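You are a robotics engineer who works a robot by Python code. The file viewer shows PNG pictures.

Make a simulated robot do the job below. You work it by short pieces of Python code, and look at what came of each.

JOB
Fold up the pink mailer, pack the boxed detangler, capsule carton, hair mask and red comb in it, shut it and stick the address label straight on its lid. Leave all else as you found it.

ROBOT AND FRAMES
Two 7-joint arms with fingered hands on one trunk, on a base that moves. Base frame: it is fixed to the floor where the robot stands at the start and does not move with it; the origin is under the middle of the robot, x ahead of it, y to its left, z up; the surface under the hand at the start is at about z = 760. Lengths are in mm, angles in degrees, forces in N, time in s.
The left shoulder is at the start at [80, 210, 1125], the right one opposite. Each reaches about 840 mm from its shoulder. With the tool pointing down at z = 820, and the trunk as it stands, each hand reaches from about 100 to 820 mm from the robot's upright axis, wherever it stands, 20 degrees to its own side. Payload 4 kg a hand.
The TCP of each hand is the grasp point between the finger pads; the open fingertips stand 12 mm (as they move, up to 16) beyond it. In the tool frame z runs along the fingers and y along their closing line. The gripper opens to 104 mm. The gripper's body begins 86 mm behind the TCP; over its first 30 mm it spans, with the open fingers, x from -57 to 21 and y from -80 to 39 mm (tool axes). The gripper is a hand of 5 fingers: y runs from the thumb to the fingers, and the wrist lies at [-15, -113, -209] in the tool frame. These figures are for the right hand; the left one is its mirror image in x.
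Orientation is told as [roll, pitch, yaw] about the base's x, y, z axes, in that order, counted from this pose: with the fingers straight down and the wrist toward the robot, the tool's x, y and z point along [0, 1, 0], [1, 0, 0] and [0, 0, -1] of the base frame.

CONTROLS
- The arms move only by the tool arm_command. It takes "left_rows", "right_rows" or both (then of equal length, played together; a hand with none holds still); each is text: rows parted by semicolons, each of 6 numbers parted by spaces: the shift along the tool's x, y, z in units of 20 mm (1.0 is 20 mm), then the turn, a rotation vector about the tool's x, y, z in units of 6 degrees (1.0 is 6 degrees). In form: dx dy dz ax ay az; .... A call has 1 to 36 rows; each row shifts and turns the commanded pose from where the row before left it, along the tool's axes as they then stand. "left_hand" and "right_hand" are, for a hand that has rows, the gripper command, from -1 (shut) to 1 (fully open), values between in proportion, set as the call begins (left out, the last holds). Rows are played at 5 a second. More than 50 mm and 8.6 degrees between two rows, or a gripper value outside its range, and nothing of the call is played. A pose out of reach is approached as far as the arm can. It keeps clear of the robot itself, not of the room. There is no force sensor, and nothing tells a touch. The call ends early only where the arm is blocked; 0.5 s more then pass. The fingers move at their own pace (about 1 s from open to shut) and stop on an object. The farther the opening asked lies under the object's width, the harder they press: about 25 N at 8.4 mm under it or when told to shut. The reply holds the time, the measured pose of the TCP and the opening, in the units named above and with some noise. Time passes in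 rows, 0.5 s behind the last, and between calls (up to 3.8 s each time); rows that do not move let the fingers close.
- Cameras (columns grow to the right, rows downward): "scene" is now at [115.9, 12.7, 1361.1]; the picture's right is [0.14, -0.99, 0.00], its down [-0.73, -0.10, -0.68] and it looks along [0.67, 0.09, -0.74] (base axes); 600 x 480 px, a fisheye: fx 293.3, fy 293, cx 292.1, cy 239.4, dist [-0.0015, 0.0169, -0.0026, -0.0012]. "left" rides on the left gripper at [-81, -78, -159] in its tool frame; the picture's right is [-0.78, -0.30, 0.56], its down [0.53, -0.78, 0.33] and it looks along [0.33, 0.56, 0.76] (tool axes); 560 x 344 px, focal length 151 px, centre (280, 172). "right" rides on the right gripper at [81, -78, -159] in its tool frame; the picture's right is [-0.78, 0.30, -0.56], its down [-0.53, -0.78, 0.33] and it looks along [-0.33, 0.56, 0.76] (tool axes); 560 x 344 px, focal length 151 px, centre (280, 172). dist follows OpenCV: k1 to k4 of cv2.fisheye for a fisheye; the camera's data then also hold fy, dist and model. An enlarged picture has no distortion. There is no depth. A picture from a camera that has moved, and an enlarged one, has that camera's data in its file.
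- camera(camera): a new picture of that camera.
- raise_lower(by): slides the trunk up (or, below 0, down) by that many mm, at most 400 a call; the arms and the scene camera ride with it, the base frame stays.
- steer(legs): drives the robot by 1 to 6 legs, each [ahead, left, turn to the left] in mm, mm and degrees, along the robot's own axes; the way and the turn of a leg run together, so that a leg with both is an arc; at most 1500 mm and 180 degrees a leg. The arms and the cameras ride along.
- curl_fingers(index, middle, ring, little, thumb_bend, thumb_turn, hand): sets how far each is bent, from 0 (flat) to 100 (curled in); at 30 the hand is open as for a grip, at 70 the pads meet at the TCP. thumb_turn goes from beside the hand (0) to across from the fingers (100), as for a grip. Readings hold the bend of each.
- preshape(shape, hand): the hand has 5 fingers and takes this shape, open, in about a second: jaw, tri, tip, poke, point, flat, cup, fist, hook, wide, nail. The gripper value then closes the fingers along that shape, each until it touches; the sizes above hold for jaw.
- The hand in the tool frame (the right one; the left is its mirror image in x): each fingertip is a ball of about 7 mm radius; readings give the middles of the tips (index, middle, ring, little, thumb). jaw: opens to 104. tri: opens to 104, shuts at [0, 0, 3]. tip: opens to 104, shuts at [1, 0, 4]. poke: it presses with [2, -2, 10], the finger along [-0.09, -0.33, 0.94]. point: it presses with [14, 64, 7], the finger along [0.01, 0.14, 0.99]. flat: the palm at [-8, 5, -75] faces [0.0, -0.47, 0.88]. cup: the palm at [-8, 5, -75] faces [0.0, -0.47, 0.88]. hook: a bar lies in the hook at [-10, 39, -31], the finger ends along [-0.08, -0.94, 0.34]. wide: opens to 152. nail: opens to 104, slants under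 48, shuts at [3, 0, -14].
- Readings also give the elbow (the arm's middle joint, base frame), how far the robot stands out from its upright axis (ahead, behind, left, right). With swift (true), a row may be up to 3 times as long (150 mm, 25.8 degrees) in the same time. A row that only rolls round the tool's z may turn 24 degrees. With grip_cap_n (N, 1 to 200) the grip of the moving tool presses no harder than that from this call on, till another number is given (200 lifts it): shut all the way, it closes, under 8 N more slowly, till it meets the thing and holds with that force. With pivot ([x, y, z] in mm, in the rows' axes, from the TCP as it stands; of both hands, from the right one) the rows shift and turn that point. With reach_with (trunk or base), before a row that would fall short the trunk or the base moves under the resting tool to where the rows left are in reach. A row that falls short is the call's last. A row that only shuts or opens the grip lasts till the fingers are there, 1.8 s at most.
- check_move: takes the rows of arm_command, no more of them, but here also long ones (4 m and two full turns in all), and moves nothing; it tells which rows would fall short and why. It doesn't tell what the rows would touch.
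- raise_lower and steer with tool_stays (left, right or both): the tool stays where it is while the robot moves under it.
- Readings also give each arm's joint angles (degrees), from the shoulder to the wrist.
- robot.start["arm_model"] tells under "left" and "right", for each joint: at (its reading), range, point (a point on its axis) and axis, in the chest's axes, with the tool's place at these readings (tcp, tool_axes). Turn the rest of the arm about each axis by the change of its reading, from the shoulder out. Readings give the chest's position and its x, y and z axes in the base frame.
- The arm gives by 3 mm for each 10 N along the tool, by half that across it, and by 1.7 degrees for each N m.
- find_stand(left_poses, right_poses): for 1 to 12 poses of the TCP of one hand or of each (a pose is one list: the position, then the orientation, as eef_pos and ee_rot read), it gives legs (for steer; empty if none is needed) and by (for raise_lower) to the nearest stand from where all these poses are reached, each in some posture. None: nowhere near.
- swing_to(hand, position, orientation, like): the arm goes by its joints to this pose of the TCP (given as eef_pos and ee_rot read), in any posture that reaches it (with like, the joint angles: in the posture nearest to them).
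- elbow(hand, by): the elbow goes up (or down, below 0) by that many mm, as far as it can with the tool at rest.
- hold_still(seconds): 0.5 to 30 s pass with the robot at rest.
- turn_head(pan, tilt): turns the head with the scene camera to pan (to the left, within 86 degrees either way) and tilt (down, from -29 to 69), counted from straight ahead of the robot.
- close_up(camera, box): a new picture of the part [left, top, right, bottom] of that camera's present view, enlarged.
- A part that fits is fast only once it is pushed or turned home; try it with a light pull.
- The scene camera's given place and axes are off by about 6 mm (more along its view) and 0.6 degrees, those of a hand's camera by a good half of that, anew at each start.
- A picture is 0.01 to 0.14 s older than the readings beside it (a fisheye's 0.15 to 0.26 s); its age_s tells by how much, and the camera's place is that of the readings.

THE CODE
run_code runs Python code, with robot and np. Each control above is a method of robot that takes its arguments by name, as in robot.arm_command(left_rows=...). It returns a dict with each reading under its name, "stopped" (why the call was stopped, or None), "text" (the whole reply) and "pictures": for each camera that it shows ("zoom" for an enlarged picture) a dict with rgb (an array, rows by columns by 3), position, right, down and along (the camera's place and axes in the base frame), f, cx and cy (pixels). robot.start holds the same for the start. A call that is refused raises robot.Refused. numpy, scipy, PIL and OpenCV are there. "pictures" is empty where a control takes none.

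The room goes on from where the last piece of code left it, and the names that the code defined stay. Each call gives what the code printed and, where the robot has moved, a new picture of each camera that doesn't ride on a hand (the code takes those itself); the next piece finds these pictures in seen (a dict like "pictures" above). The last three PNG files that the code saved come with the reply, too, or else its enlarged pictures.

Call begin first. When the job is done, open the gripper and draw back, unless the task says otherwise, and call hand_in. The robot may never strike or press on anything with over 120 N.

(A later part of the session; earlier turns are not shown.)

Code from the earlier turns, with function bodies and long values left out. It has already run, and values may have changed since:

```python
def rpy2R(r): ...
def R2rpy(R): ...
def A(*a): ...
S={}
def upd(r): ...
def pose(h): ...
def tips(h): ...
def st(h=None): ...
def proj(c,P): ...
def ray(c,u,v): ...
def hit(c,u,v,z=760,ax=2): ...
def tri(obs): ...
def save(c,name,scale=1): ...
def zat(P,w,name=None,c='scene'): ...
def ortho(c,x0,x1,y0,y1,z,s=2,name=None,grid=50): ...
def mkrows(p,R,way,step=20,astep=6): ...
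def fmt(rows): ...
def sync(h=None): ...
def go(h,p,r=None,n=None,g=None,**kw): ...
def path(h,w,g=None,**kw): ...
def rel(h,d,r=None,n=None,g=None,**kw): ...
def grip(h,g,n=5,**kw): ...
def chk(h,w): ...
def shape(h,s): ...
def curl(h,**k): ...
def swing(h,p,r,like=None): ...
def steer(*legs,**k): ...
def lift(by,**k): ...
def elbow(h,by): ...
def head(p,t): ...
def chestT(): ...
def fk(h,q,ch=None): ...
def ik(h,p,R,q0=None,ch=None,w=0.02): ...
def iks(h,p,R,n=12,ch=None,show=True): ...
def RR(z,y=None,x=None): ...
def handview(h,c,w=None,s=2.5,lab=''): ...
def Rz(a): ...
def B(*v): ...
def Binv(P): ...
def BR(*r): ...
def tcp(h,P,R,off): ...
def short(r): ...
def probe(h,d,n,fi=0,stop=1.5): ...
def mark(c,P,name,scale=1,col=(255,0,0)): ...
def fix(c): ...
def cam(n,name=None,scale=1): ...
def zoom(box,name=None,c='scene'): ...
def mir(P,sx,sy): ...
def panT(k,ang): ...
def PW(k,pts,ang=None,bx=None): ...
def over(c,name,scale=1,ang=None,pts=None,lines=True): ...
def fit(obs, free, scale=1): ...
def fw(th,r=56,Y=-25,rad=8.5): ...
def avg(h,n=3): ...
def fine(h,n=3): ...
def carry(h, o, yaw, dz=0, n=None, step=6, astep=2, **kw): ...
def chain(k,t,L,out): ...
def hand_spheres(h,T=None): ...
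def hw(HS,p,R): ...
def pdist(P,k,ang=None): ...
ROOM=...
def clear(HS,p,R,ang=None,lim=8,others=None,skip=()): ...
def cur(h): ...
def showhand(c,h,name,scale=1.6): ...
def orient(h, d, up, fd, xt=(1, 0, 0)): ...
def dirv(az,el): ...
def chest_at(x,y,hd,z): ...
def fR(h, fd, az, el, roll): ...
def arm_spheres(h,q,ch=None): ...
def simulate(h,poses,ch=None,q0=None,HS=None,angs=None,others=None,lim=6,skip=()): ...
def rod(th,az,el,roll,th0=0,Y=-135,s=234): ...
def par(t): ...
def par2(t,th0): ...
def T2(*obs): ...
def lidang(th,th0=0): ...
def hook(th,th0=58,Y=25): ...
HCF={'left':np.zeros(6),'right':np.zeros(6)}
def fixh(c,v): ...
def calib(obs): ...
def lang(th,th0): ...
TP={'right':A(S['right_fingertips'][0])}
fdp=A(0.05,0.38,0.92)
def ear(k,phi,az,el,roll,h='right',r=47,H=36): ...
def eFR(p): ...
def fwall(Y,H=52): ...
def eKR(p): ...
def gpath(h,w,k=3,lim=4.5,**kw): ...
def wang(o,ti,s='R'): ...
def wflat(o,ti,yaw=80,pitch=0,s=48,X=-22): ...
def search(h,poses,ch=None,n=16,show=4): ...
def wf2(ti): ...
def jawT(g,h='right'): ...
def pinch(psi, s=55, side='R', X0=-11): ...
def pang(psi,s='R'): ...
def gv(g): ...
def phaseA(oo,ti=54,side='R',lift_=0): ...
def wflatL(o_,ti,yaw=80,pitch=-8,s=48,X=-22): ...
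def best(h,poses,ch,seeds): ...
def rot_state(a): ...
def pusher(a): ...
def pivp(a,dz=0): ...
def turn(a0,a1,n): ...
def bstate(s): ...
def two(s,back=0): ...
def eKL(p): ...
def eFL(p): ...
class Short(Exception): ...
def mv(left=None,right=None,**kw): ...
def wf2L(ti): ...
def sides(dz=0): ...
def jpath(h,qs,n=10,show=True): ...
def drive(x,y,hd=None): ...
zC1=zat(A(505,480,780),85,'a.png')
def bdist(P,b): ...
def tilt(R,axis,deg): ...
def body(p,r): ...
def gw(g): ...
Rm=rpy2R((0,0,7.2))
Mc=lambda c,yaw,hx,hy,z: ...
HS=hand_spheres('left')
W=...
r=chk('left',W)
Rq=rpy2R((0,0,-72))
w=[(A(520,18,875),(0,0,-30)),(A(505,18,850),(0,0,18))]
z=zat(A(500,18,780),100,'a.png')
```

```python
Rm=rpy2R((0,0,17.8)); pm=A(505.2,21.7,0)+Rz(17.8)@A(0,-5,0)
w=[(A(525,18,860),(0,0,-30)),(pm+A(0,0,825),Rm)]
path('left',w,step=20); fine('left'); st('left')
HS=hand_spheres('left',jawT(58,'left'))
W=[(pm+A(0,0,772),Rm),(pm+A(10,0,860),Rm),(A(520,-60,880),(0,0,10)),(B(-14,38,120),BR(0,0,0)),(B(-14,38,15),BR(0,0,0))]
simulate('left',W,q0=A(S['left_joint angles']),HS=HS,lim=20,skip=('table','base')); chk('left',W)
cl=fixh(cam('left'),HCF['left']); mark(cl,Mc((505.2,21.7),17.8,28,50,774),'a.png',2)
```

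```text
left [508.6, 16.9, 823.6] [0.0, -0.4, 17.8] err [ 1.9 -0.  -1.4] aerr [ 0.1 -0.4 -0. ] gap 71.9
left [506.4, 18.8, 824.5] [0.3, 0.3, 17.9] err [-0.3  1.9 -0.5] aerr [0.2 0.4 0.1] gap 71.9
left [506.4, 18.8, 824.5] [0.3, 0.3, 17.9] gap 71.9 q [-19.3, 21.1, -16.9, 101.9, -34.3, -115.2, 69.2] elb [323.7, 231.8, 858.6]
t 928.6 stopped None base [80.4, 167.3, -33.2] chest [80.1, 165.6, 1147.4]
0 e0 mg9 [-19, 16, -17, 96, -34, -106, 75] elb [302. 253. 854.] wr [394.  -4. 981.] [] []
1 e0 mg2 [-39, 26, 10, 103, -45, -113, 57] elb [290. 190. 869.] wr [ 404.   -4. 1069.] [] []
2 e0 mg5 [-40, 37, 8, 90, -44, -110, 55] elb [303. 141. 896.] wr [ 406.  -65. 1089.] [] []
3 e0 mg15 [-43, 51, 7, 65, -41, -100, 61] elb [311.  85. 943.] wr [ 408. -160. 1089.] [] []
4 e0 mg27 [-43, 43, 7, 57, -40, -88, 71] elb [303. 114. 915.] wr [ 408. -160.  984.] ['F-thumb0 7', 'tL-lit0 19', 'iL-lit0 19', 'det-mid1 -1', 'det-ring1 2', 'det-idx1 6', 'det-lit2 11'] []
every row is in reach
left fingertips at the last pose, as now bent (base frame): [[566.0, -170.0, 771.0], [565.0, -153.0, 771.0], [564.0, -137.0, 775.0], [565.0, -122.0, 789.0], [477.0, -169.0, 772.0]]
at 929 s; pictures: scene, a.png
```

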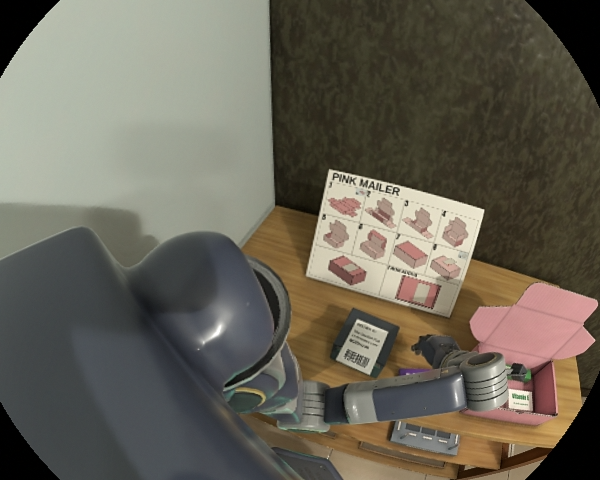

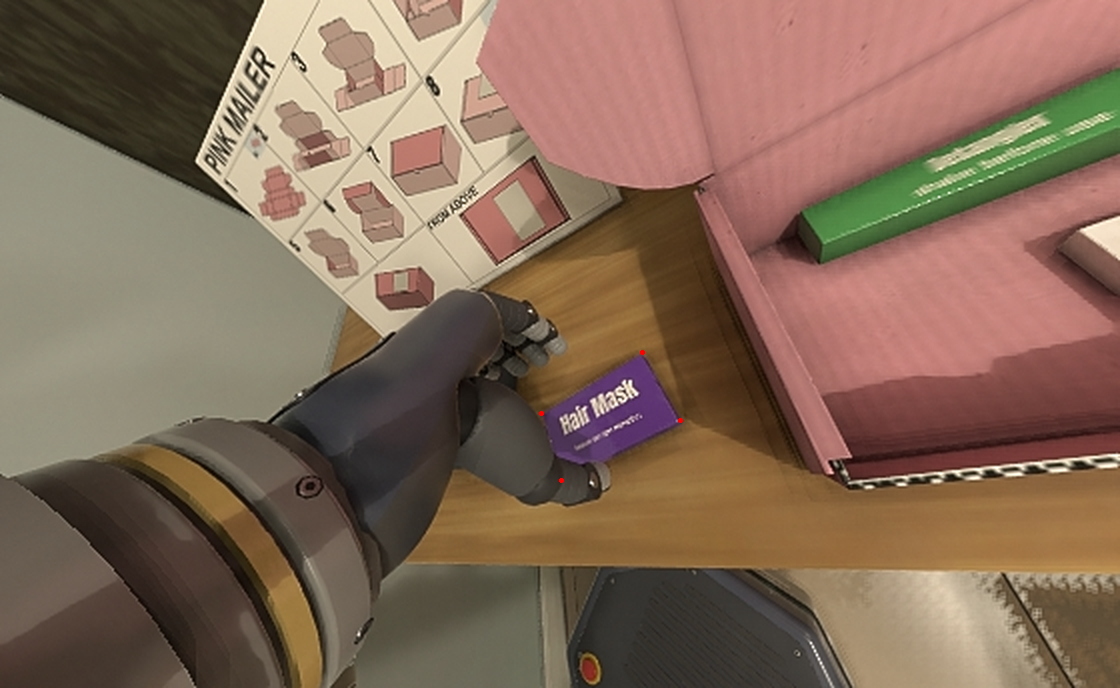

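```python
go('left',pm+A(0,0,786),Rm,step=12); go('left',pm+A(0,0,772),Rm,step=6); print(tips('left').round(1))
grip('left',-1,n=7,grip_cap_n=8); print(tips('left').round(1))
rel('left',(0,0,20),step=7)
path('left',[(pm+A(15,-10,872),rpy2R((0,0,10))),(A(522,-60,880),(0,0,5)),(B(-13,40,112),BR(0,0,0))],step=16); fine('left')
cl=fixh(cam('left'),HCF['left']); over(cl,'a.png',2)
```

```text
left [506.6, 19.1, 785.6] [0.3, 0.3, 17.9] err [-0.1  2.2 -0.4] aerr [0.2 0.4 0.1] gap 71.9
left [506.1, 19.5, 771.3] [0.4, 0.4, 17.9] err [-0.6  2.6 -0.7] aerr [0.3 0.5 0.1] gap 71.8
[[549.5  27.2 766.7]
 [544.8  43.  766.8]
 [539.3  58.5 771.6]
 [537.5  73.4 784.6]
 [462.8   6.1 768.3]]
left [506.4, 19.0, 771.6] [0.3, 0.2, 17.7] err [-0.3  2.1 -0.4] aerr [ 0.2  0.3 -0.1] gap 50.7
[[539.4  23.2 767.7]
 [534.3  39.6 767.4]
 [528.3  55.4 771.1]
 [522.9  68.1 784.2]
 [474.6   7.7 768.8]]
left [507.4, 18.3, 790.6] [0.3, 0.3, 17.7] err [ 0.7  1.4 -1.4] aerr [ 0.2  0.4 -0.1] gap 50.5
left [520.8, -165.2, 872.3] [0.2, 0.2, 3.5] err [-1.9  0.6  0.3] aerr [0.2 0.2 0.1] gap 50.2
left [524.2, -164.8, 870.8] [0.2, 0.2, 3.5] err [ 1.5  1.  -1.2] aerr [0.2 0.2 0.1] gap 50.5
at 941 s; pictures: scene, a.png
```

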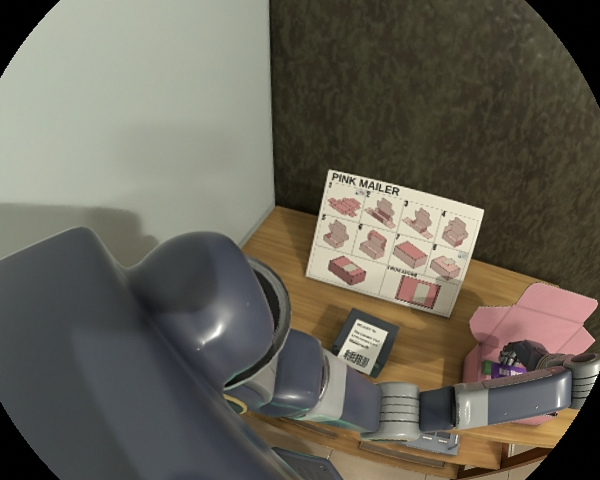

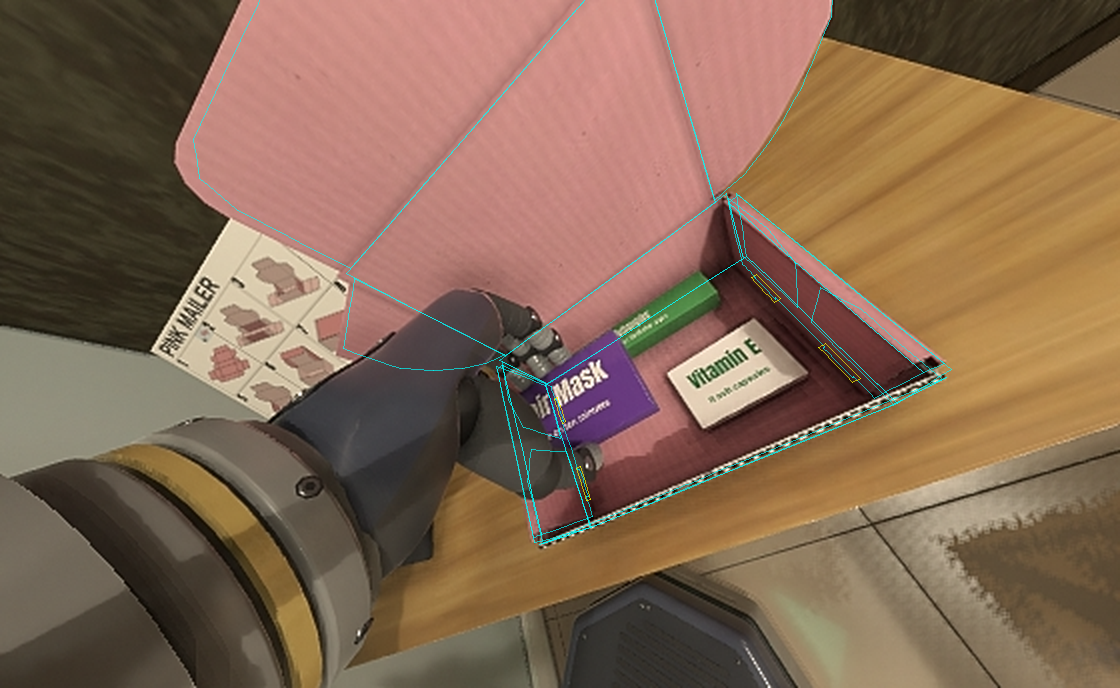

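```python
go('left',B(-14,40,35),BR(0,0,0),step=12); cam('left','a.png',2); go('left',B(-14,40,15),BR(0,0,0),step=6)
grip('left',gv(63),n=4)
go('left',B(-13,40,50),BR(0,0,0),step=10); go('left',B(-13,38,125),BR(0,0,0),step=20)
cl=fixh(cam('left'),HCF['left']); over(cl,'b.png',2)
w=[(A(530,-20,895),(0,0,-20)),(A(560,150,905),(0,0,-30))]
chk('left',w); path('left',w,step=25)
head(15,52); z=zat(B(0,0,50),170,'c.png'); over(z,'c.png')
```

```text
left [523.9, -164.1, 794.4] [-0.1, 0.0, 3.2] err [ 2.2  1.8 -0.6] aerr [-0.1 -0.  -0.2] gap 50.5
left [523.5, -165.8, 775.1] [-0.1, 0.0, 3.2] err [1.8 0.1 0.1] aerr [-0.1 -0.  -0.2] gap 50.4
left [523.7, -165.6, 775.0] [-0.1, 0.0, 3.2] err [2.  0.3 0. ] aerr [-0.1 -0.  -0.2] gap 64.5
left [525.8, -164.7, 809.4] [-0.1, 0.0, 3.2] err [ 3.1  1.1 -0.6] aerr [-0.1 -0.  -0.2] gap 64.0
left [526.7, -167.0, 887.8] [-0.1, 0.0, 3.2] err [3.9 0.8 2.8] aerr [-0.1 -0.  -0.2] gap 64.0
every row is in reach
left fingertips at the last pose, as now bent (base frame): [[593.0, 126.0, 901.0], [600.0, 141.0, 901.0], [609.0, 155.0, 905.0], [618.0, 167.0, 917.0], [527.0, 171.0, 902.0]]
left [560.7, 151.5, 904.7] [0.1, 0.0, -29.9] err [ 0.7  1.5 -0.3] aerr [ 0.1 -0.   0.1] gap 64.0
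at 953 s; pictures: scene, a.png, b.png, c.png
```

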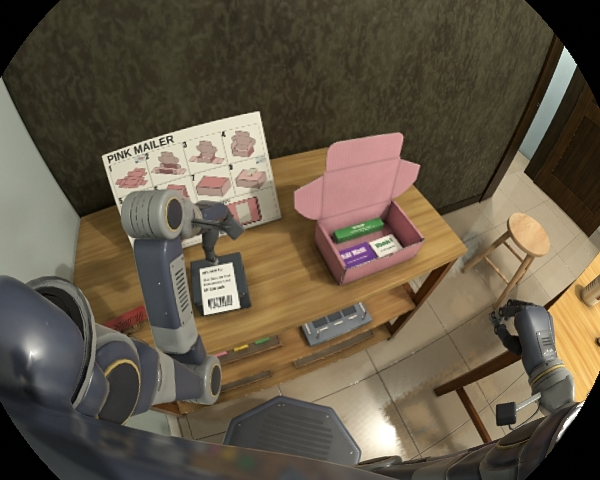

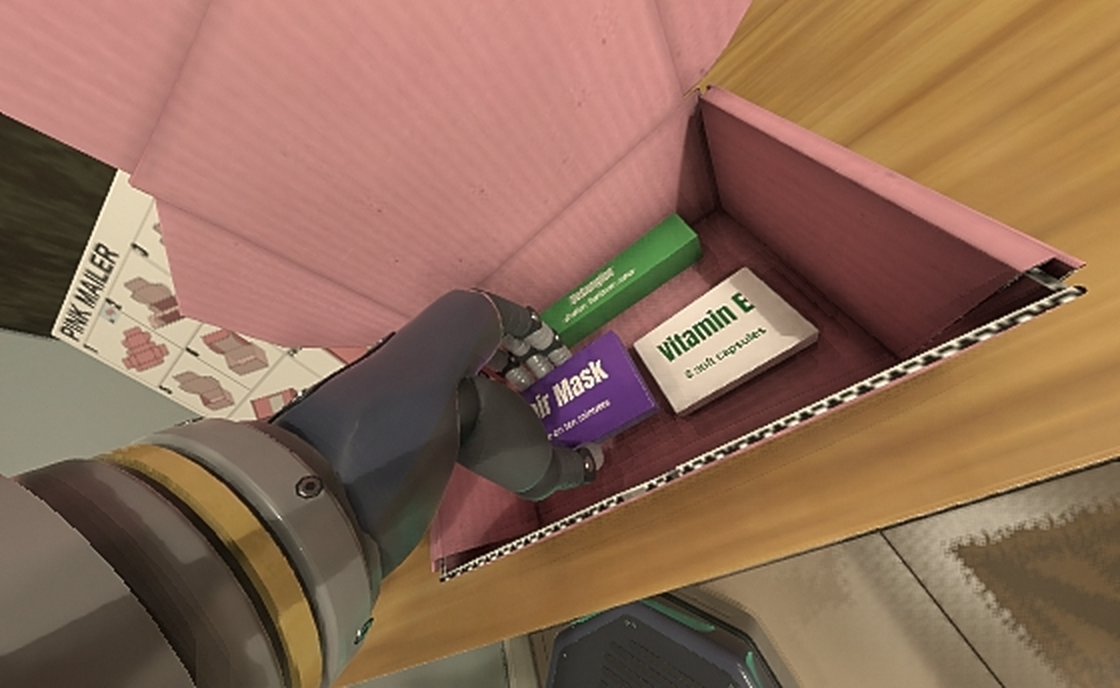

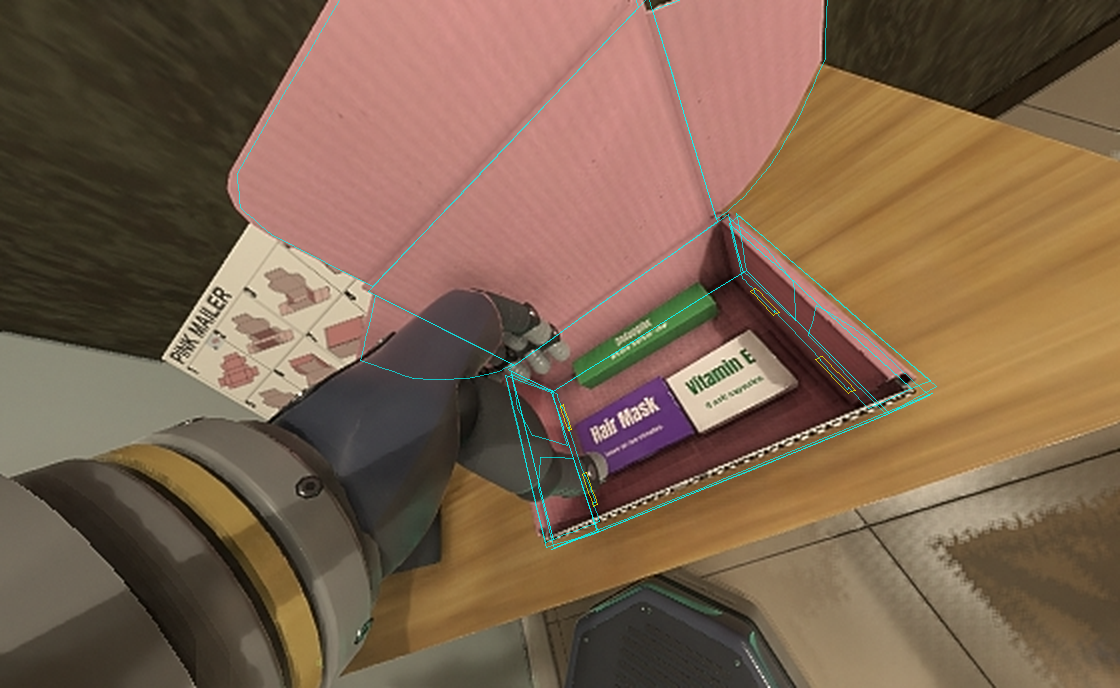

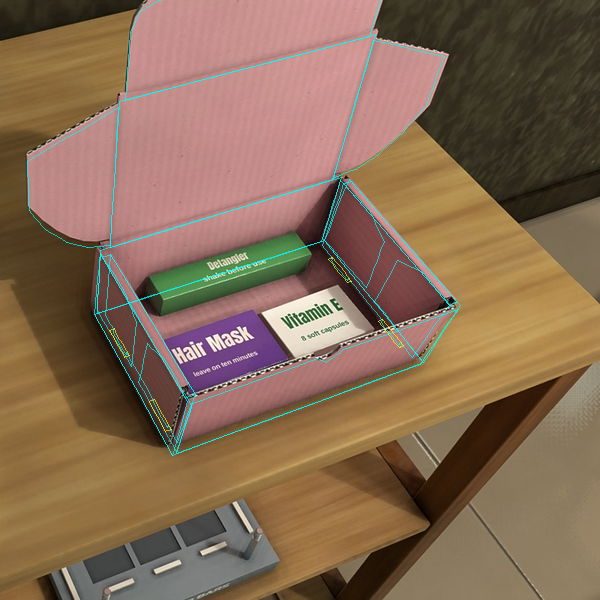

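```python
ROOM['mask']=(B(-13,44,9),A(28,50,7),3.4)
Rk=rpy2R((0,0,12.9));HS=hand_spheres('left',jawT(58,'left'))
W=[(A(503,452,850),Rk),(A(503,452,783),Rk)]
for bx,by,hd,cz in [(0,100,0,1147),(0,100,-15,1147),(-20,120,-20,1147),(0,60,-10,1147)]:
    print(bx,by,hd,cz); simulate('left',W,chest_at(bx,by,hd,cz),q0=A(S['left_joint angles']),HS=HS,lim=30,skip=('table','base','comb'))
st()
```

```text
0 100 0 1147
0 e0 mg25 [13, 25, 13, 101, 2, -90, -13] elb [186. 328. 868.] wr [ 389.  441. 1059.] [] []
1 e0 mg38 [12, 18, 14, 96, 4, -77, -13] elb [150. 320. 856.] wr [389. 441. 992.] [] []
0 100 -15 1147
0 e0 mg21 [27, 21, 24, 109, 6, -94, -21] elb [219. 292. 861.] wr [ 389.  441. 1059.] [] []
1 e0 mg35 [26, 12, 24, 103, 9, -80, -22] elb [177. 282. 851.] wr [389. 441. 992.] [] []
-20 120 -20 1147
0 e0 mg22 [29, 21, 25, 109, 4, -93, -21] elb [216. 295. 861.] wr [ 389.  441. 1059.] [] []
1 e0 mg35 [28, 12, 25, 103, 7, -80, -20] elb [173. 288. 851.] wr [389. 441. 992.] [] []
0 60 -10 1147
0 e0 mg23 [27, 25, 21, 102, 7, -92, -24] elb [222. 279. 869.] wr [ 389.  441. 1059.] [] []
1 e0 mg35 [26, 18, 22, 97, 9, -80, -26] elb [186. 266. 856.] wr [389. 441. 992.] [] []
left [560.6, 151.4, 904.6] [0.1, 0.0, -29.9] gap 64.0 q [4.4, 17.2, 9.0, 128.8, 3.9, -109.1, -8.1] elb [322.1, 264.3, 855.7]
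right [207.3, -261.2, 958.6] [-0.3, -34.9, -22.9] gap 0.2 q [64.3, -10.5, 3.5, 141.0, 69.0, -92.3, -48.1] elb [43.7, 21.1, 856.8]
t 952.8 stopped None base [80.4, 167.3, -33.2] chest [79.6, 166.0, 1146.1]
at 953 s; pictures: none, as the robot has not moved
```

```python
drive(0,100,-10)
head(45,50); zC2=zat(A(503,457,780),85,'a.png')
w=[(A(480,400,880),(0,0,5)),(A(500,452,850),Rk)]
chk('left',w); path('left',w,g=gv(60),step=20); fine('left'); st('left')
cl=fixh(cam('left','b.png',2),HCF['left'])
```

```text
left [480.5, 84.0, 905.2] [0.0, -0.2, -30.0] gap 64.0 q [4.3, 17.2, 9.0, 128.8, 3.9, -109.1, -8.1] elb [239.9, 196.6, 851.5]
right [124.3, -329.3, 958.3] [-0.1, -35.1, -23.1] gap 0.2 q [64.4, -10.5, 3.5, 141.0, 69.0, -92.3, -48.1] elb [-38.2, -45.3, 852.8]
t 954.5 stopped None base [-1.0, 102.2, -33.1] chest [0.0, 97.5, 1147.0]
left [447.3, 275.2, 904.5] [0.0, -0.1, -6.6] gap 64.0 q [4.4, 17.2, 9.0, 128.8, 4.0, -109.1, -8.1] elb [184.6, 282.5, 856.2]
right [284.7, -242.5, 959.7] [-0.2, -34.8, 0.4] gap 0.2 q [64.3, -10.5, 3.5, 141.0, 69.0, -92.3, -48.1] elb [21.9, -44.2, 858.3]
t 956.2 stopped None base [0.7, 99.2, -9.6] chest [0.8, 99.4, 1146.4]
every row is in reach
left fingertips at the last pose, as now bent (base frame): [[539.0, 455.0, 846.0], [534.0, 471.0, 846.0], [532.0, 487.0, 850.0], [530.0, 502.0, 862.0], [461.0, 443.0, 847.0]]
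left [499.4, 451.4, 850.4] [-0.1, -0.3, 12.8] err [-0.6 -0.6  0.4] aerr [-0.  -0.3 -0.1] gap 61.3
left [500.0, 453.0, 850.4] [0.1, 0.5, 12.8] err [0.  1.  0.4] aerr [-0.   0.5 -0.1] gap 61.3
left [500.0, 453.0, 850.4] [0.1, 0.5, 12.8] gap 61.3 q [21.4, 21.9, 20.5, 107.5, 4.2, -93.2, -18.6] elb [205.4, 308.2, 859.7]
t 962.8 stopped None base [0.7, 99.2, -9.6] chest [0.9, 101.1, 1146.4]
at 963 s; pictures: scene, a.png, b.png
```

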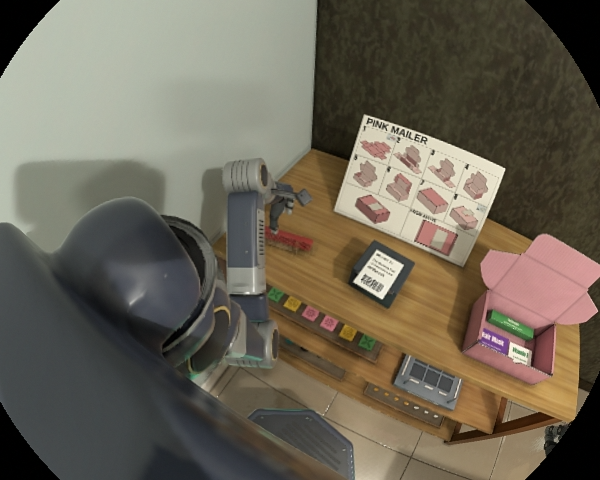

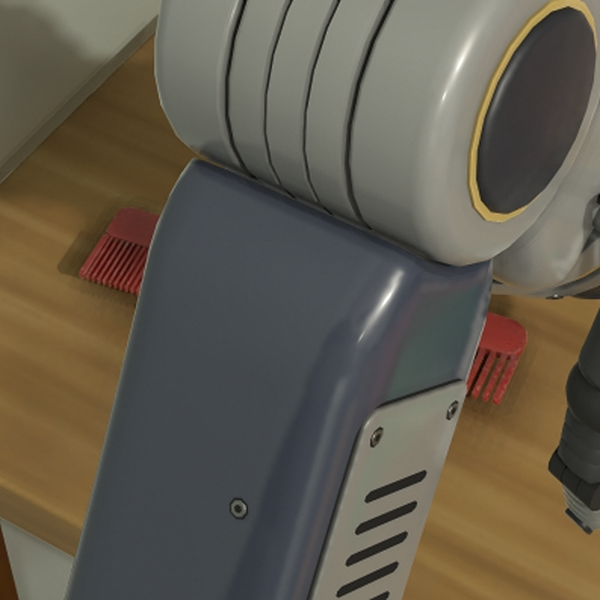

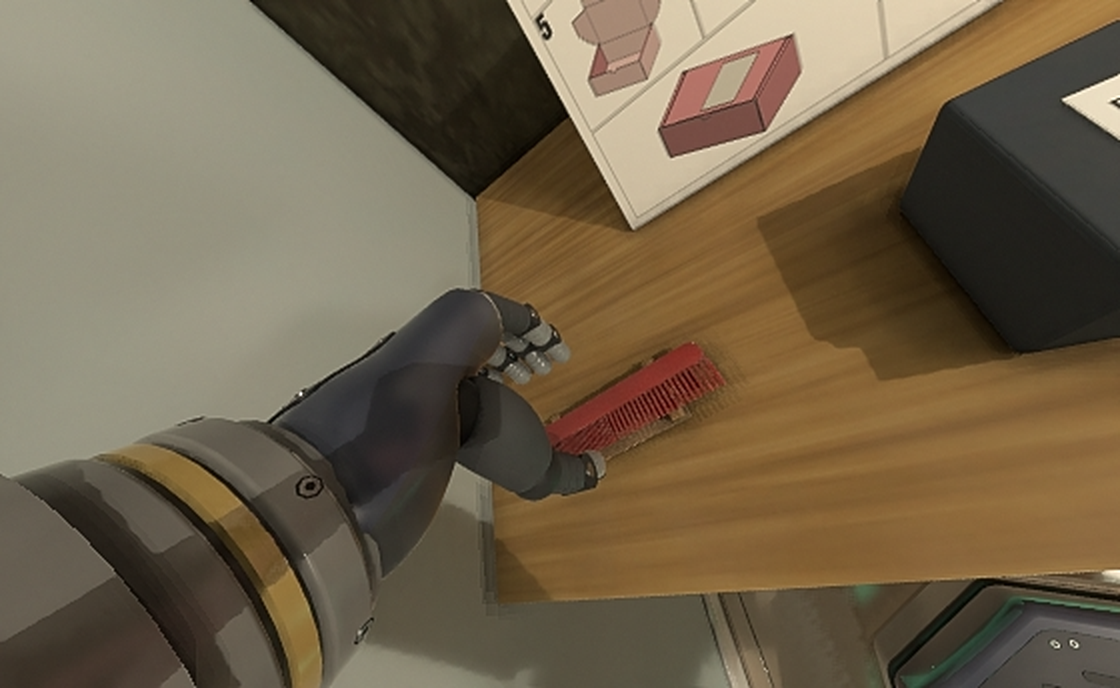

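```python
zl=fixh(zoom([270,150,390,250],'a.png','left'),HCF['left'])
zC3=zat(A(503,440,780),70,'b.png')
```

```text
at 963 s; pictures: a.png, b.png
```

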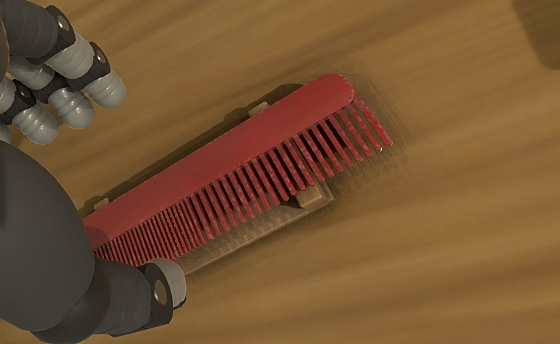

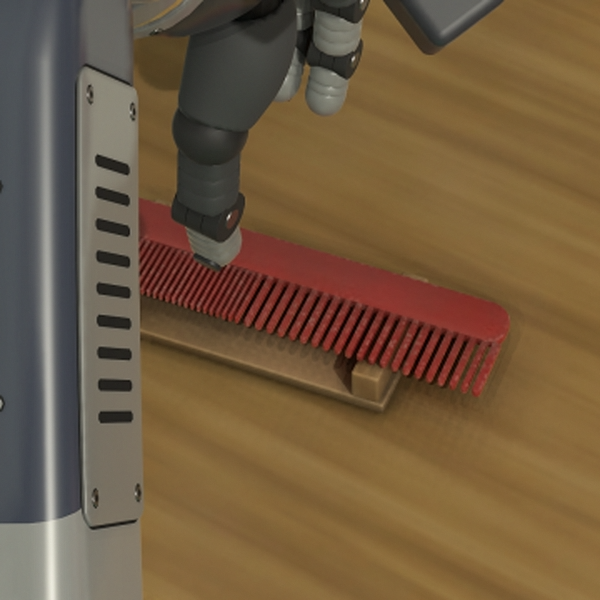

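```python
print('tooth',tri([(zl,390,144),(zC3,477,393),(zC1,548,409)]))
print('block top front right',tri([(zl,322,195),(zC3,377,379),(zC1,462,402)]))
print('plate corner',tri([(zl,332,200),(zC3,383,405),(zC1,470,419)]),hit(zC3,383,413,760).round(1))
print('back block',tri([(zl,266,101),(zC1,502,302)]))
for zz in (776,779,782): print(zz,[hit(zl,*uv,zz).round(1)[:2] for uv in [(390,144),(345,76)]],hit(zC3,477,393,zz).round(1)[:2])
ortho(zl,440,570,350,520,779,s=5,name='a.png',grid=10);ortho(zC1,440,570,350,560,779,s=5,name='b.png',grid=10);
```

```text
tooth (array([504.2, 369. , 779.8]), array([2.2, 1. , 1.5]))
block top front right (array([490.6, 400.3, 779.5]), array([1.3, 0.5, 1.1]))
plate corner (array([490.8, 398.3, 766.8]), array([2.5, 0.8, 1.7])) [492.7 398.5 760. ]
back block (array([539.6, 412.5, 775.6]), array([1.5, 1.5]))
776 [array([503.7, 370.9]), array([537.4, 377.7])] [507.9 370.3]
779 [array([503. , 370.8]), array([536.2, 377.4])] [505.9 369.2]
782 [array([502.2, 370.6]), array([535. , 377.2])] [503.8 368. ]
at 963 s; pictures: a.png, b.png
```

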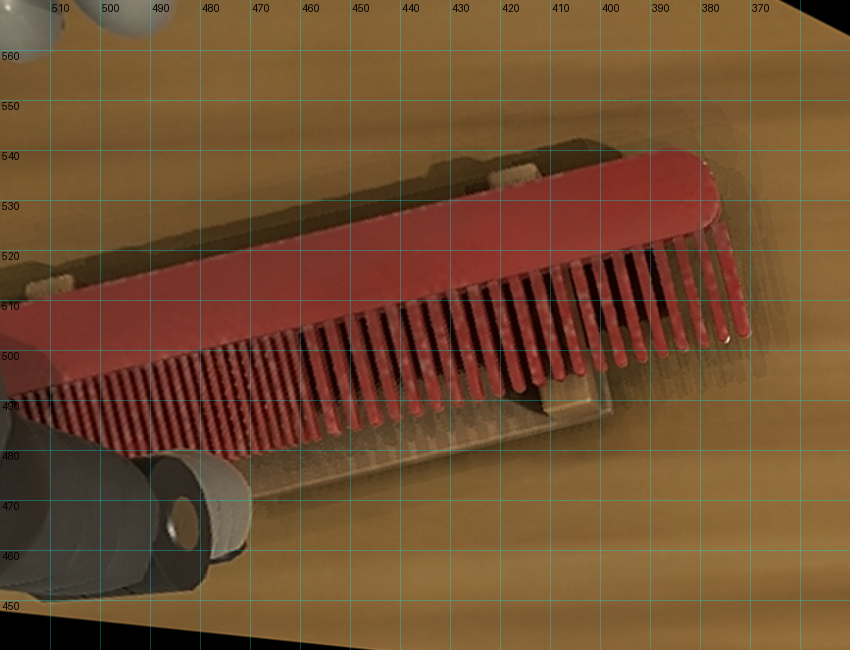

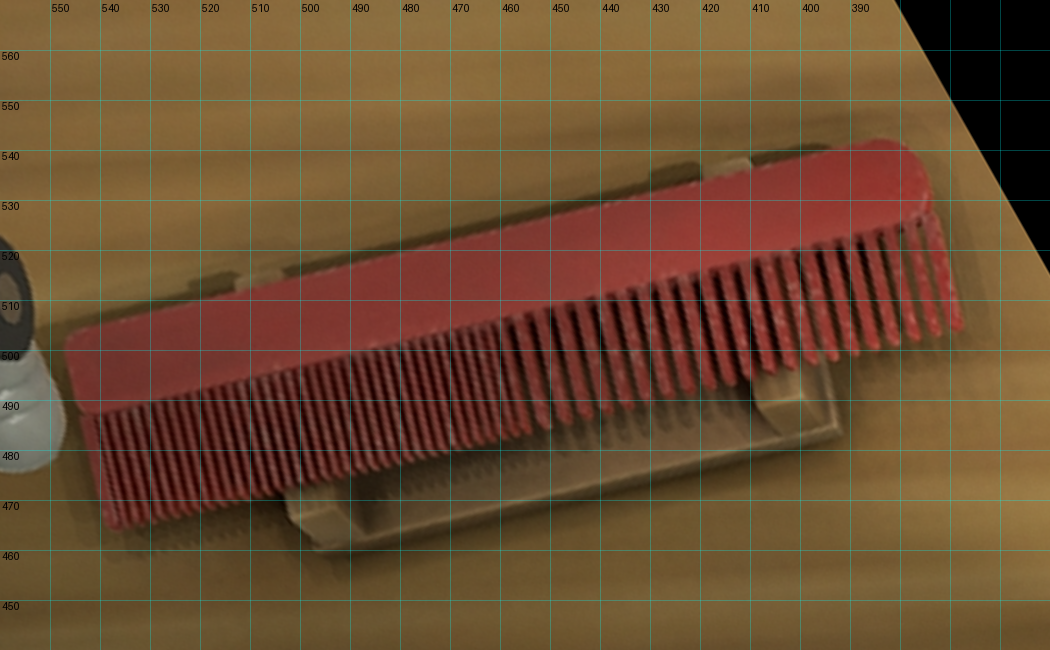

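```python
Rk=rpy2R((-5,0,12.9)); pk=A(502.5,459,0)+Rz(12.9)@A(0,-4,0)
go('left',pk+A(0,0,805),Rk,step=12); fine('left'); go('left',pk+A(0,0,783.5),Rk,step=6)
p,R=avg('left',3); print(p.round(1)); print(tips('left').round(1))
zl=fixh(zoom([240,150,360,250],'a.png','left'),HCF['left']); zat(A(503,450,785),60,'b.png');
```

```text
left [502.9, 457.1, 805.4] [-5.0, 0.3, 12.7] err [-0.5  2.   0.4] aerr [-0.1  0.3 -0.2] gap 61.3
left [504.4, 454.2, 802.8] [-4.8, -0.1, 13.3] err [ 1.  -0.9 -2.2] aerr [ 0.2 -0.1  0.4] gap 61.3
left [504.0, 455.4, 780.3] [-4.8, -0.1, 13.2] err [ 0.6  0.3 -3.2] aerr [ 0.2 -0.1  0.3] gap 61.3
[503.9 455.5 780.5]
[[541.4 458.2 776.9]
 [537.9 474.5 775.2]
 [535.3 490.1 778.2]
 [532.7 506.4 788.3]
 [467.  446.1 777.4]]
at 969 s; pictures: scene, a.png, b.png
```

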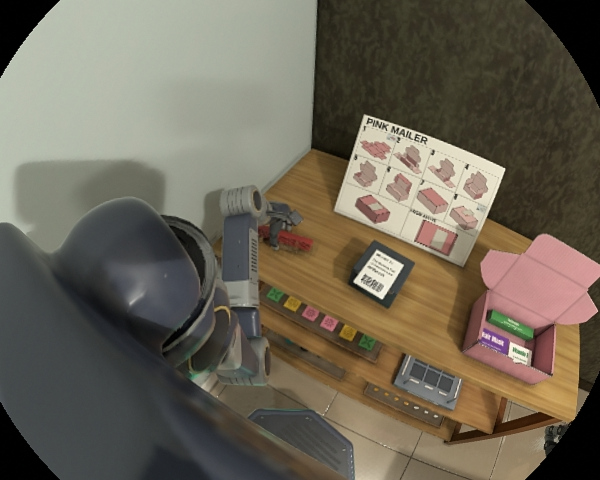

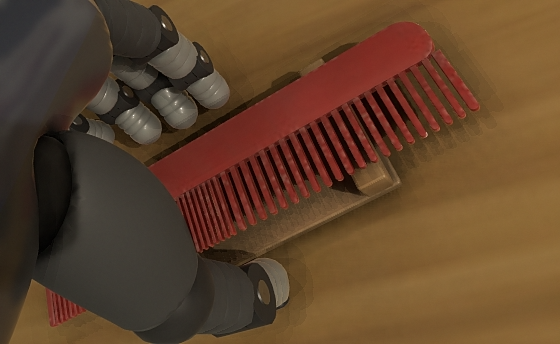

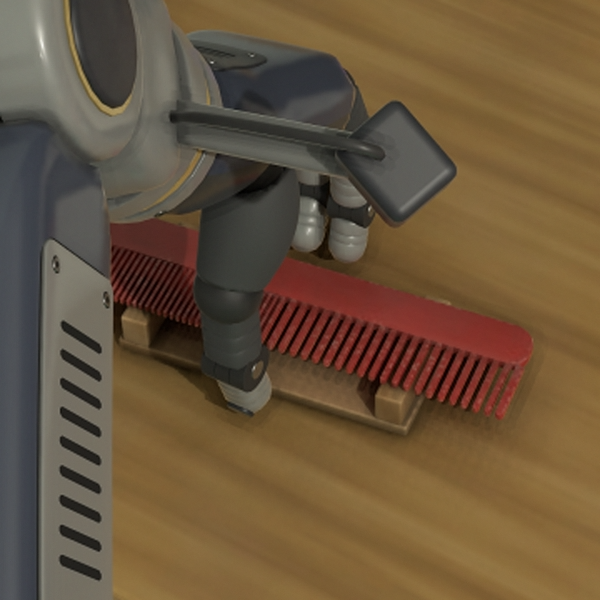

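```python
rel('left',(-1,0,1.5),n=2)
grip('left',-1,n=8,grip_cap_n=6); print(tips('left').round(1))
zoom([240,150,360,250],'a.png','left')
rel('left',(0,0,24),step=6)
zoom([240,150,360,250],'b.png','left'); zat(A(503,450,790),70,'c.png');
```

```text
left [503.1, 453.7, 783.1] [-4.8, -0.2, 13.2] err [ 0.7 -1.4 -1.9] aerr [ 0.2 -0.1  0.3] gap 61.3
left [503.2, 453.9, 783.1] [-4.8, 0.0, 13.3] err [ 0.8 -1.2 -1.9] aerr [0.2 0.  0.4] gap 34.4
[[527.6 452.3 779.2]
 [523.4 469.8 778. ]
 [518.1 486.2 780.4]
 [513.5 502.  791.4]
 [476.7 445.4 779.9]]
left [503.8, 453.9, 808.1] [-4.8, 0.0, 13.3] err [ 1.4 -1.2 -0.9] aerr [0.2 0.  0.4] gap 34.0
at 973 s; pictures: scene, a.png, b.png, c.png
```

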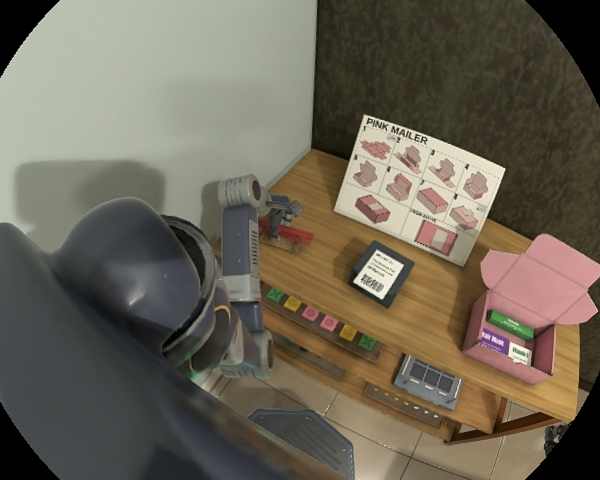

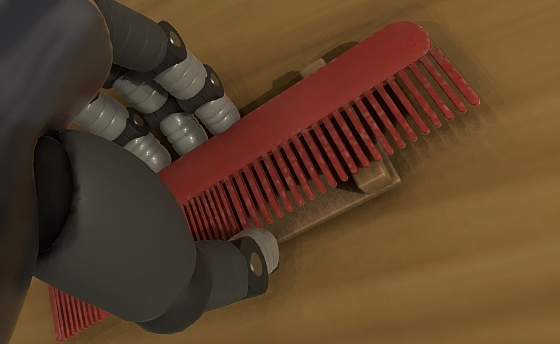

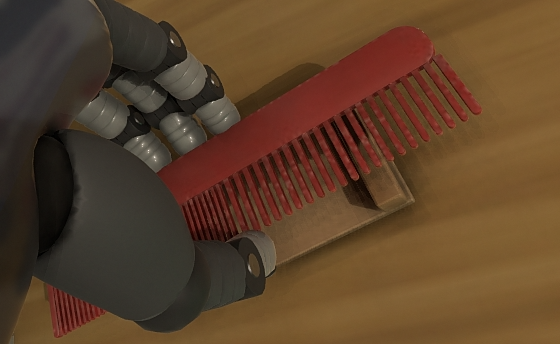

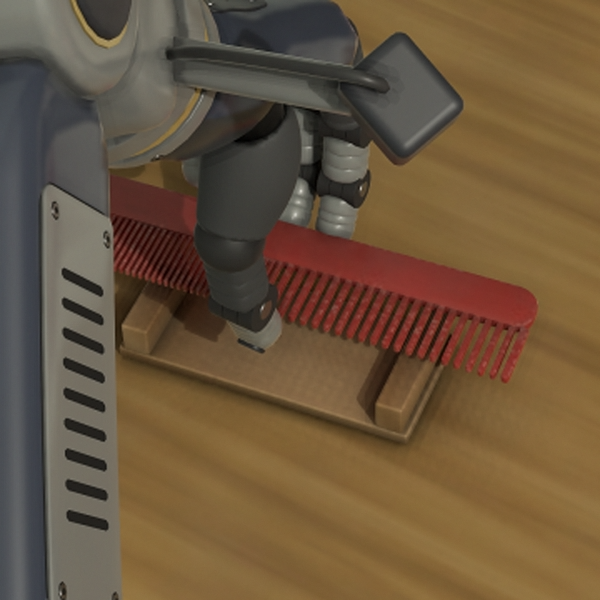

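```python
del ROOM['comb']
path('left',[(A(505,440,880),Rk),(A(530,300,900),(-5,0,3.4))],step=16)
drive(25,-40)
Rp=tilt(BR(0,0,0),B(1,0,0)-B(0,0,0),-5)
W=[(A(525,20,895),Rp),(B(-12,-4,125),Rp),(B(-12,-4,32),Rp)]
simulate('left',W,q0=A(S['left_joint angles']),HS=hand_spheres('left'),lim=15,skip=('table','base'))
r=chk('left',W)
if 'every row' in r['text']:
    path('left',W[:2],step=16); fine('left')
    cl=fixh(cam('left'),HCF['left']); over(cl,'a.png',2)
```

```text
left [534.2, 297.8, 897.4] [-5.0, -0.1, 3.8] err [ 4.2 -2.2 -2.6] aerr [ 0.  -0.1  0.4] gap 35.7
left [555.1, 162.4, 897.7] [-4.9, 0.0, 3.7] gap 35.9 q [6.5, 27.1, 11.2, 111.2, 1.7, -100.9, -2.0] elb [255.8, 148.5, 871.2]
right [306.4, -378.5, 958.8] [-0.3, -35.0, 0.3] gap 0.2 q [64.4, -10.5, 3.5, 141.0, 69.1, -92.4, -48.1] elb [48.8, -183.7, 851.4]
t 978.6 stopped None base [23.7, -37.3, -10.0] chest [22.9, -35.8, 1146.6]
0 e0 mg13 [-12, 25, 0, 113, -11, -102, 21] elb [236. 116. 867.] wr [ 410.   46. 1102.] [] []
1 e0 mg19 [-36, 44, -8, 78, -22, -96, 51] elb [274.  20. 918.] wr [ 411. -183. 1092.] [] []
2 e0 mg32 [-35, 36, -9, 72, -23, -83, 57] elb [249.  46. 892.] wr [ 411. -183.  999.] ['F-thumb0 13', 'det-mid1 10', 'det-ring1 14', 'carton-idxT 2', 'carton-thumbT 5', 'carton-midT 14', 'mask-midT 4', 'mask-thumbT 5', 'mask-idxT 6', 'mask-ringT 7'] []
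every row is in reach
left fingertips at the last pose, as now bent (base frame): [[550.0, -214.0, 790.0], [549.0, -197.0, 789.0], [548.0, -181.0, 791.0], [545.0, -164.0, 801.0], [499.0, -211.0, 790.0]]
left [526.7, -210.4, 887.0] [-5.1, -0.2, 3.2] err [ 0.4 -0.7  2. ] aerr [-0.1 -0.2 -0.2] gap 35.8
left [526.6, -209.0, 883.1] [-4.7, 0.0, 3.6] err [ 0.3  0.7 -1.9] aerr [0.3 0.  0.2] gap 35.8
at 987 s; pictures: scene, a.png
```

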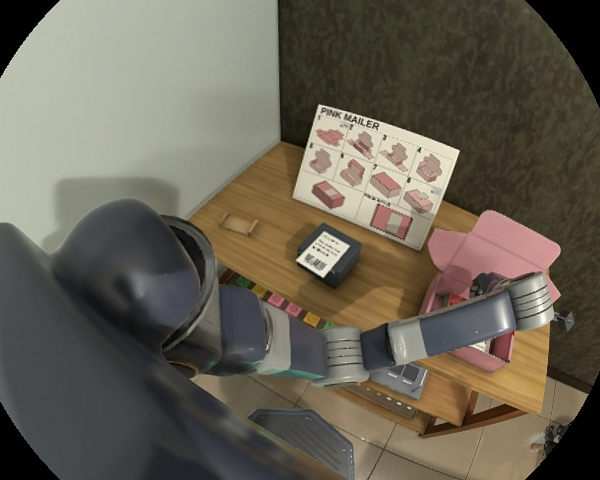

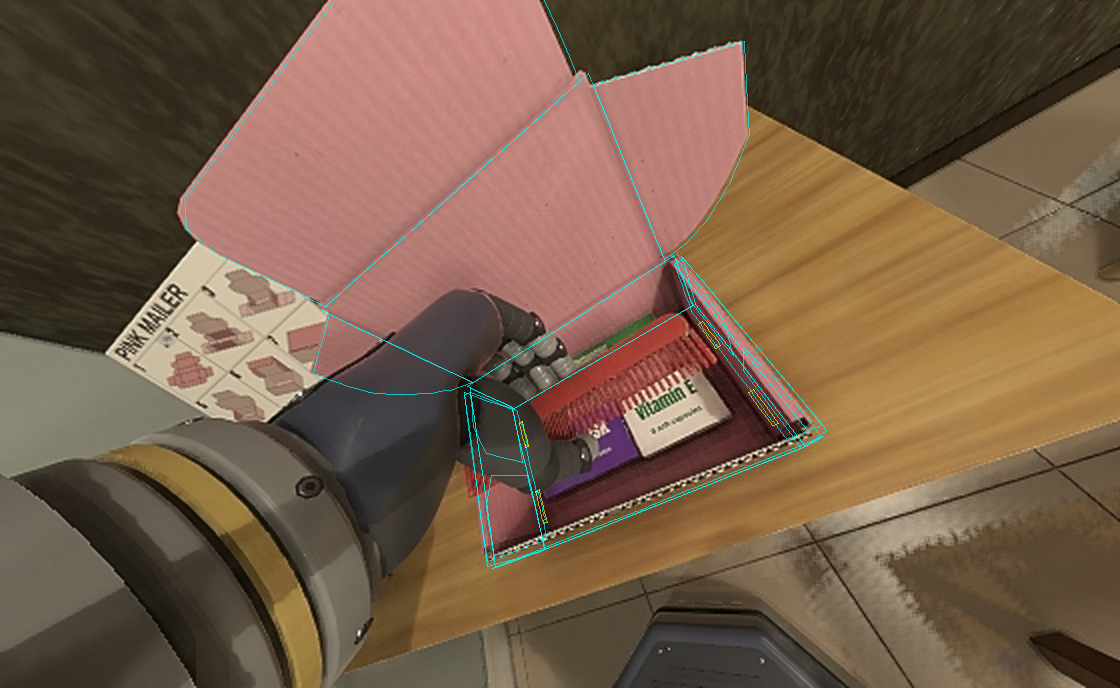

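```python
go('left',B(-12,-4,50),Rp,step=10); cam('left','a.png',2); go('left',B(-12,-4,32),Rp,step=5)
grip('left',gv(54),n=4)
go('left',B(-12,-4,60),Rp,step=10); go('left',B(-12,0,135),Rp,step=20)
path('left',[(A(480,20,930),(0,0,-15))],step=25)
head(-10,55); z=zat(B(0,0,50),170,'c.png'); zP=z
```

```text
left [525.8, -209.2, 808.3] [-4.7, -0.1, 3.6] err [-0.5  0.5 -1.7] aerr [ 0.3 -0.1  0.2] gap 35.5
left [525.7, -208.2, 790.1] [-4.7, 0.0, 3.6] err [-0.6  1.5 -1.9] aerr [0.3 0.  0.2] gap 35.2
left [526.0, -208.2, 790.5] [-4.7, 0.0, 3.6] err [-0.3  1.5 -1.5] aerr [0.3 0.  0.2] gap 54.3
left [528.2, -208.8, 818.3] [-4.8, 0.0, 3.6] err [ 1.9  0.9 -1.7] aerr [0.2 0.  0.2] gap 54.6
left [525.5, -203.9, 895.0] [-4.8, -0.1, 3.6] err [-0.5  1.8  0. ] aerr [ 0.2 -0.1  0.2] gap 54.6
left [479.6, 20.7, 931.5] [0.3, -0.1, -14.7] err [-0.4  0.7  1.5] aerr [ 0.3 -0.2  0.3] gap 54.6
at 999 s; pictures: scene, a.png, c.png
```

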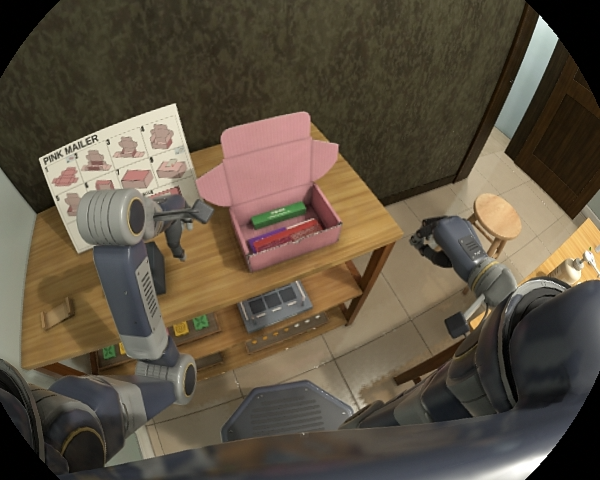

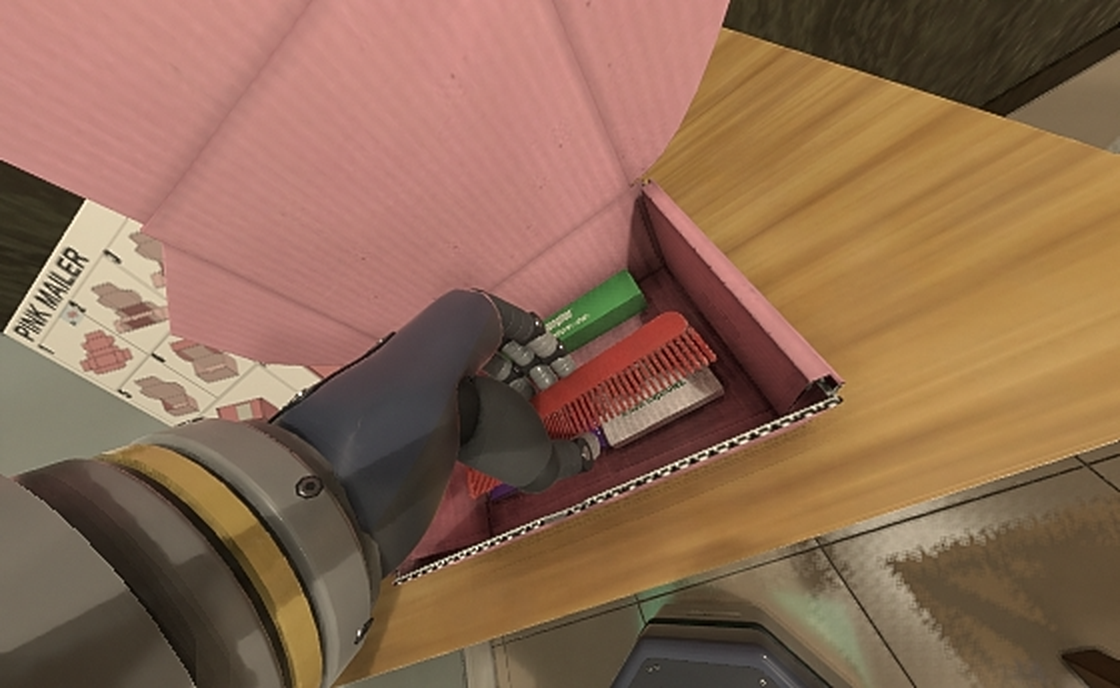

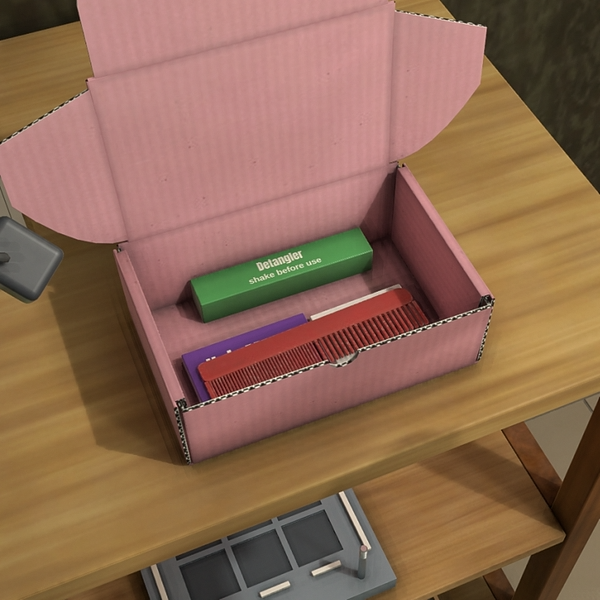

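```python
ROOM['comb']=(B(-12,0,21),A(20,89,3),3.4)
rel('left',(-60,0,20),r=(0,-10,-15))
lift(120)
steer([0,0,13.4]); drive(45,-215)
c=head(0,45)
z=zat(B(30,0,120),230,'a.png'); over(z,'a.png'); print(TP,fdp)
```

```text
left [420.1, 19.4, 950.2] [0.2, -10.2, -14.7] err [ 0.1 -0.6  0.2] aerr [ 0.1 -0.2  0.3] gap 54.6
left [420.6, 19.3, 1069.2] [0.2, -10.1, -14.7] gap 54.6 q [-15.2, 16.9, -6.9, 140.2, -12.0, -111.2, 8.7] elb [199.4, 132.8, 970.6]
right [308.5, -379.8, 1078.4] [-0.2, -34.9, 0.3] gap 0.2 q [64.2, -10.2, 3.5, 141.0, 68.9, -92.4, -47.8] elb [44.5, -185.5, 972.1]
t 1001.8 stopped None base [23.7, -37.3, -10.0] chest [22.5, -36.4, 1266.1]
left [396.8, 106.4, 1071.2] [0.3, -10.0, -2.0] gap 54.6 q [-15.2, 17.0, -6.9, 140.2, -12.0, -111.2, 8.7] elb [156.8, 165.7, 973.5]
right [376.6, -308.4, 1078.6] [-0.1, -34.8, 13.2] gap 0.2 q [64.3, -10.2, 3.5, 141.0, 69.0, -92.5, -47.8] elb [78.8, -176.1, 975.7]
t 1003.1 stopped None base [22.2, -37.9, 2.8] chest [22.5, -36.5, 1266.1]
left [421.1, -69.3, 1070.6] [0.4, -10.1, -1.8] gap 54.6 q [-15.2, 17.0, -6.9, 140.2, -12.0, -111.3, 8.7] elb [182.3, -10.3, 972.4]
right [400.8, -483.4, 1076.8] [0.0, -35.0, 13.1] gap 0.2 q [64.3, -10.1, 3.5, 141.0, 69.0, -92.5, -47.8] elb [101.4, -350.9, 975.8]
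t 1005.2 stopped None base [45.8, -208.5, 2.9] chest [46.0, -212.8, 1266.0]
{'right': array([14.5, 63.2, -0.1]), 'left': array([-14.5,  63.2,  -0.1])} [0.05 0.38 0.92]
at 1006 s; pictures: scene, a.png
```

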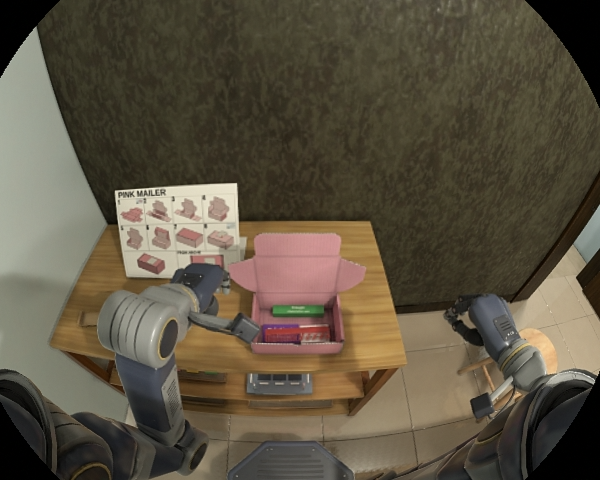

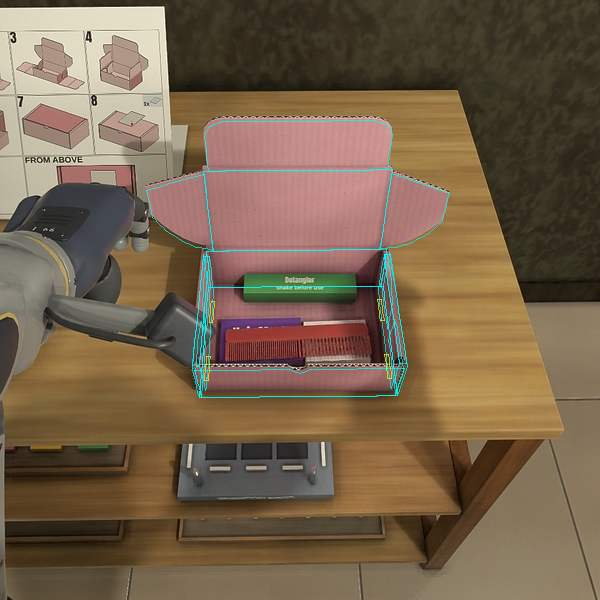

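```python
za=zat(B(40,-100,110),110,'a.png'); zb=zat(B(40,100,110),110,'b.png'); zc=zat(B(90,0,240),120,'c.png')
over(za,'a.png',1.6);over(zb,'b.png',1.6);over(zc,'c.png',1.6)
```

```text
at 1006 s; pictures: a.png, b.png, c.png
```

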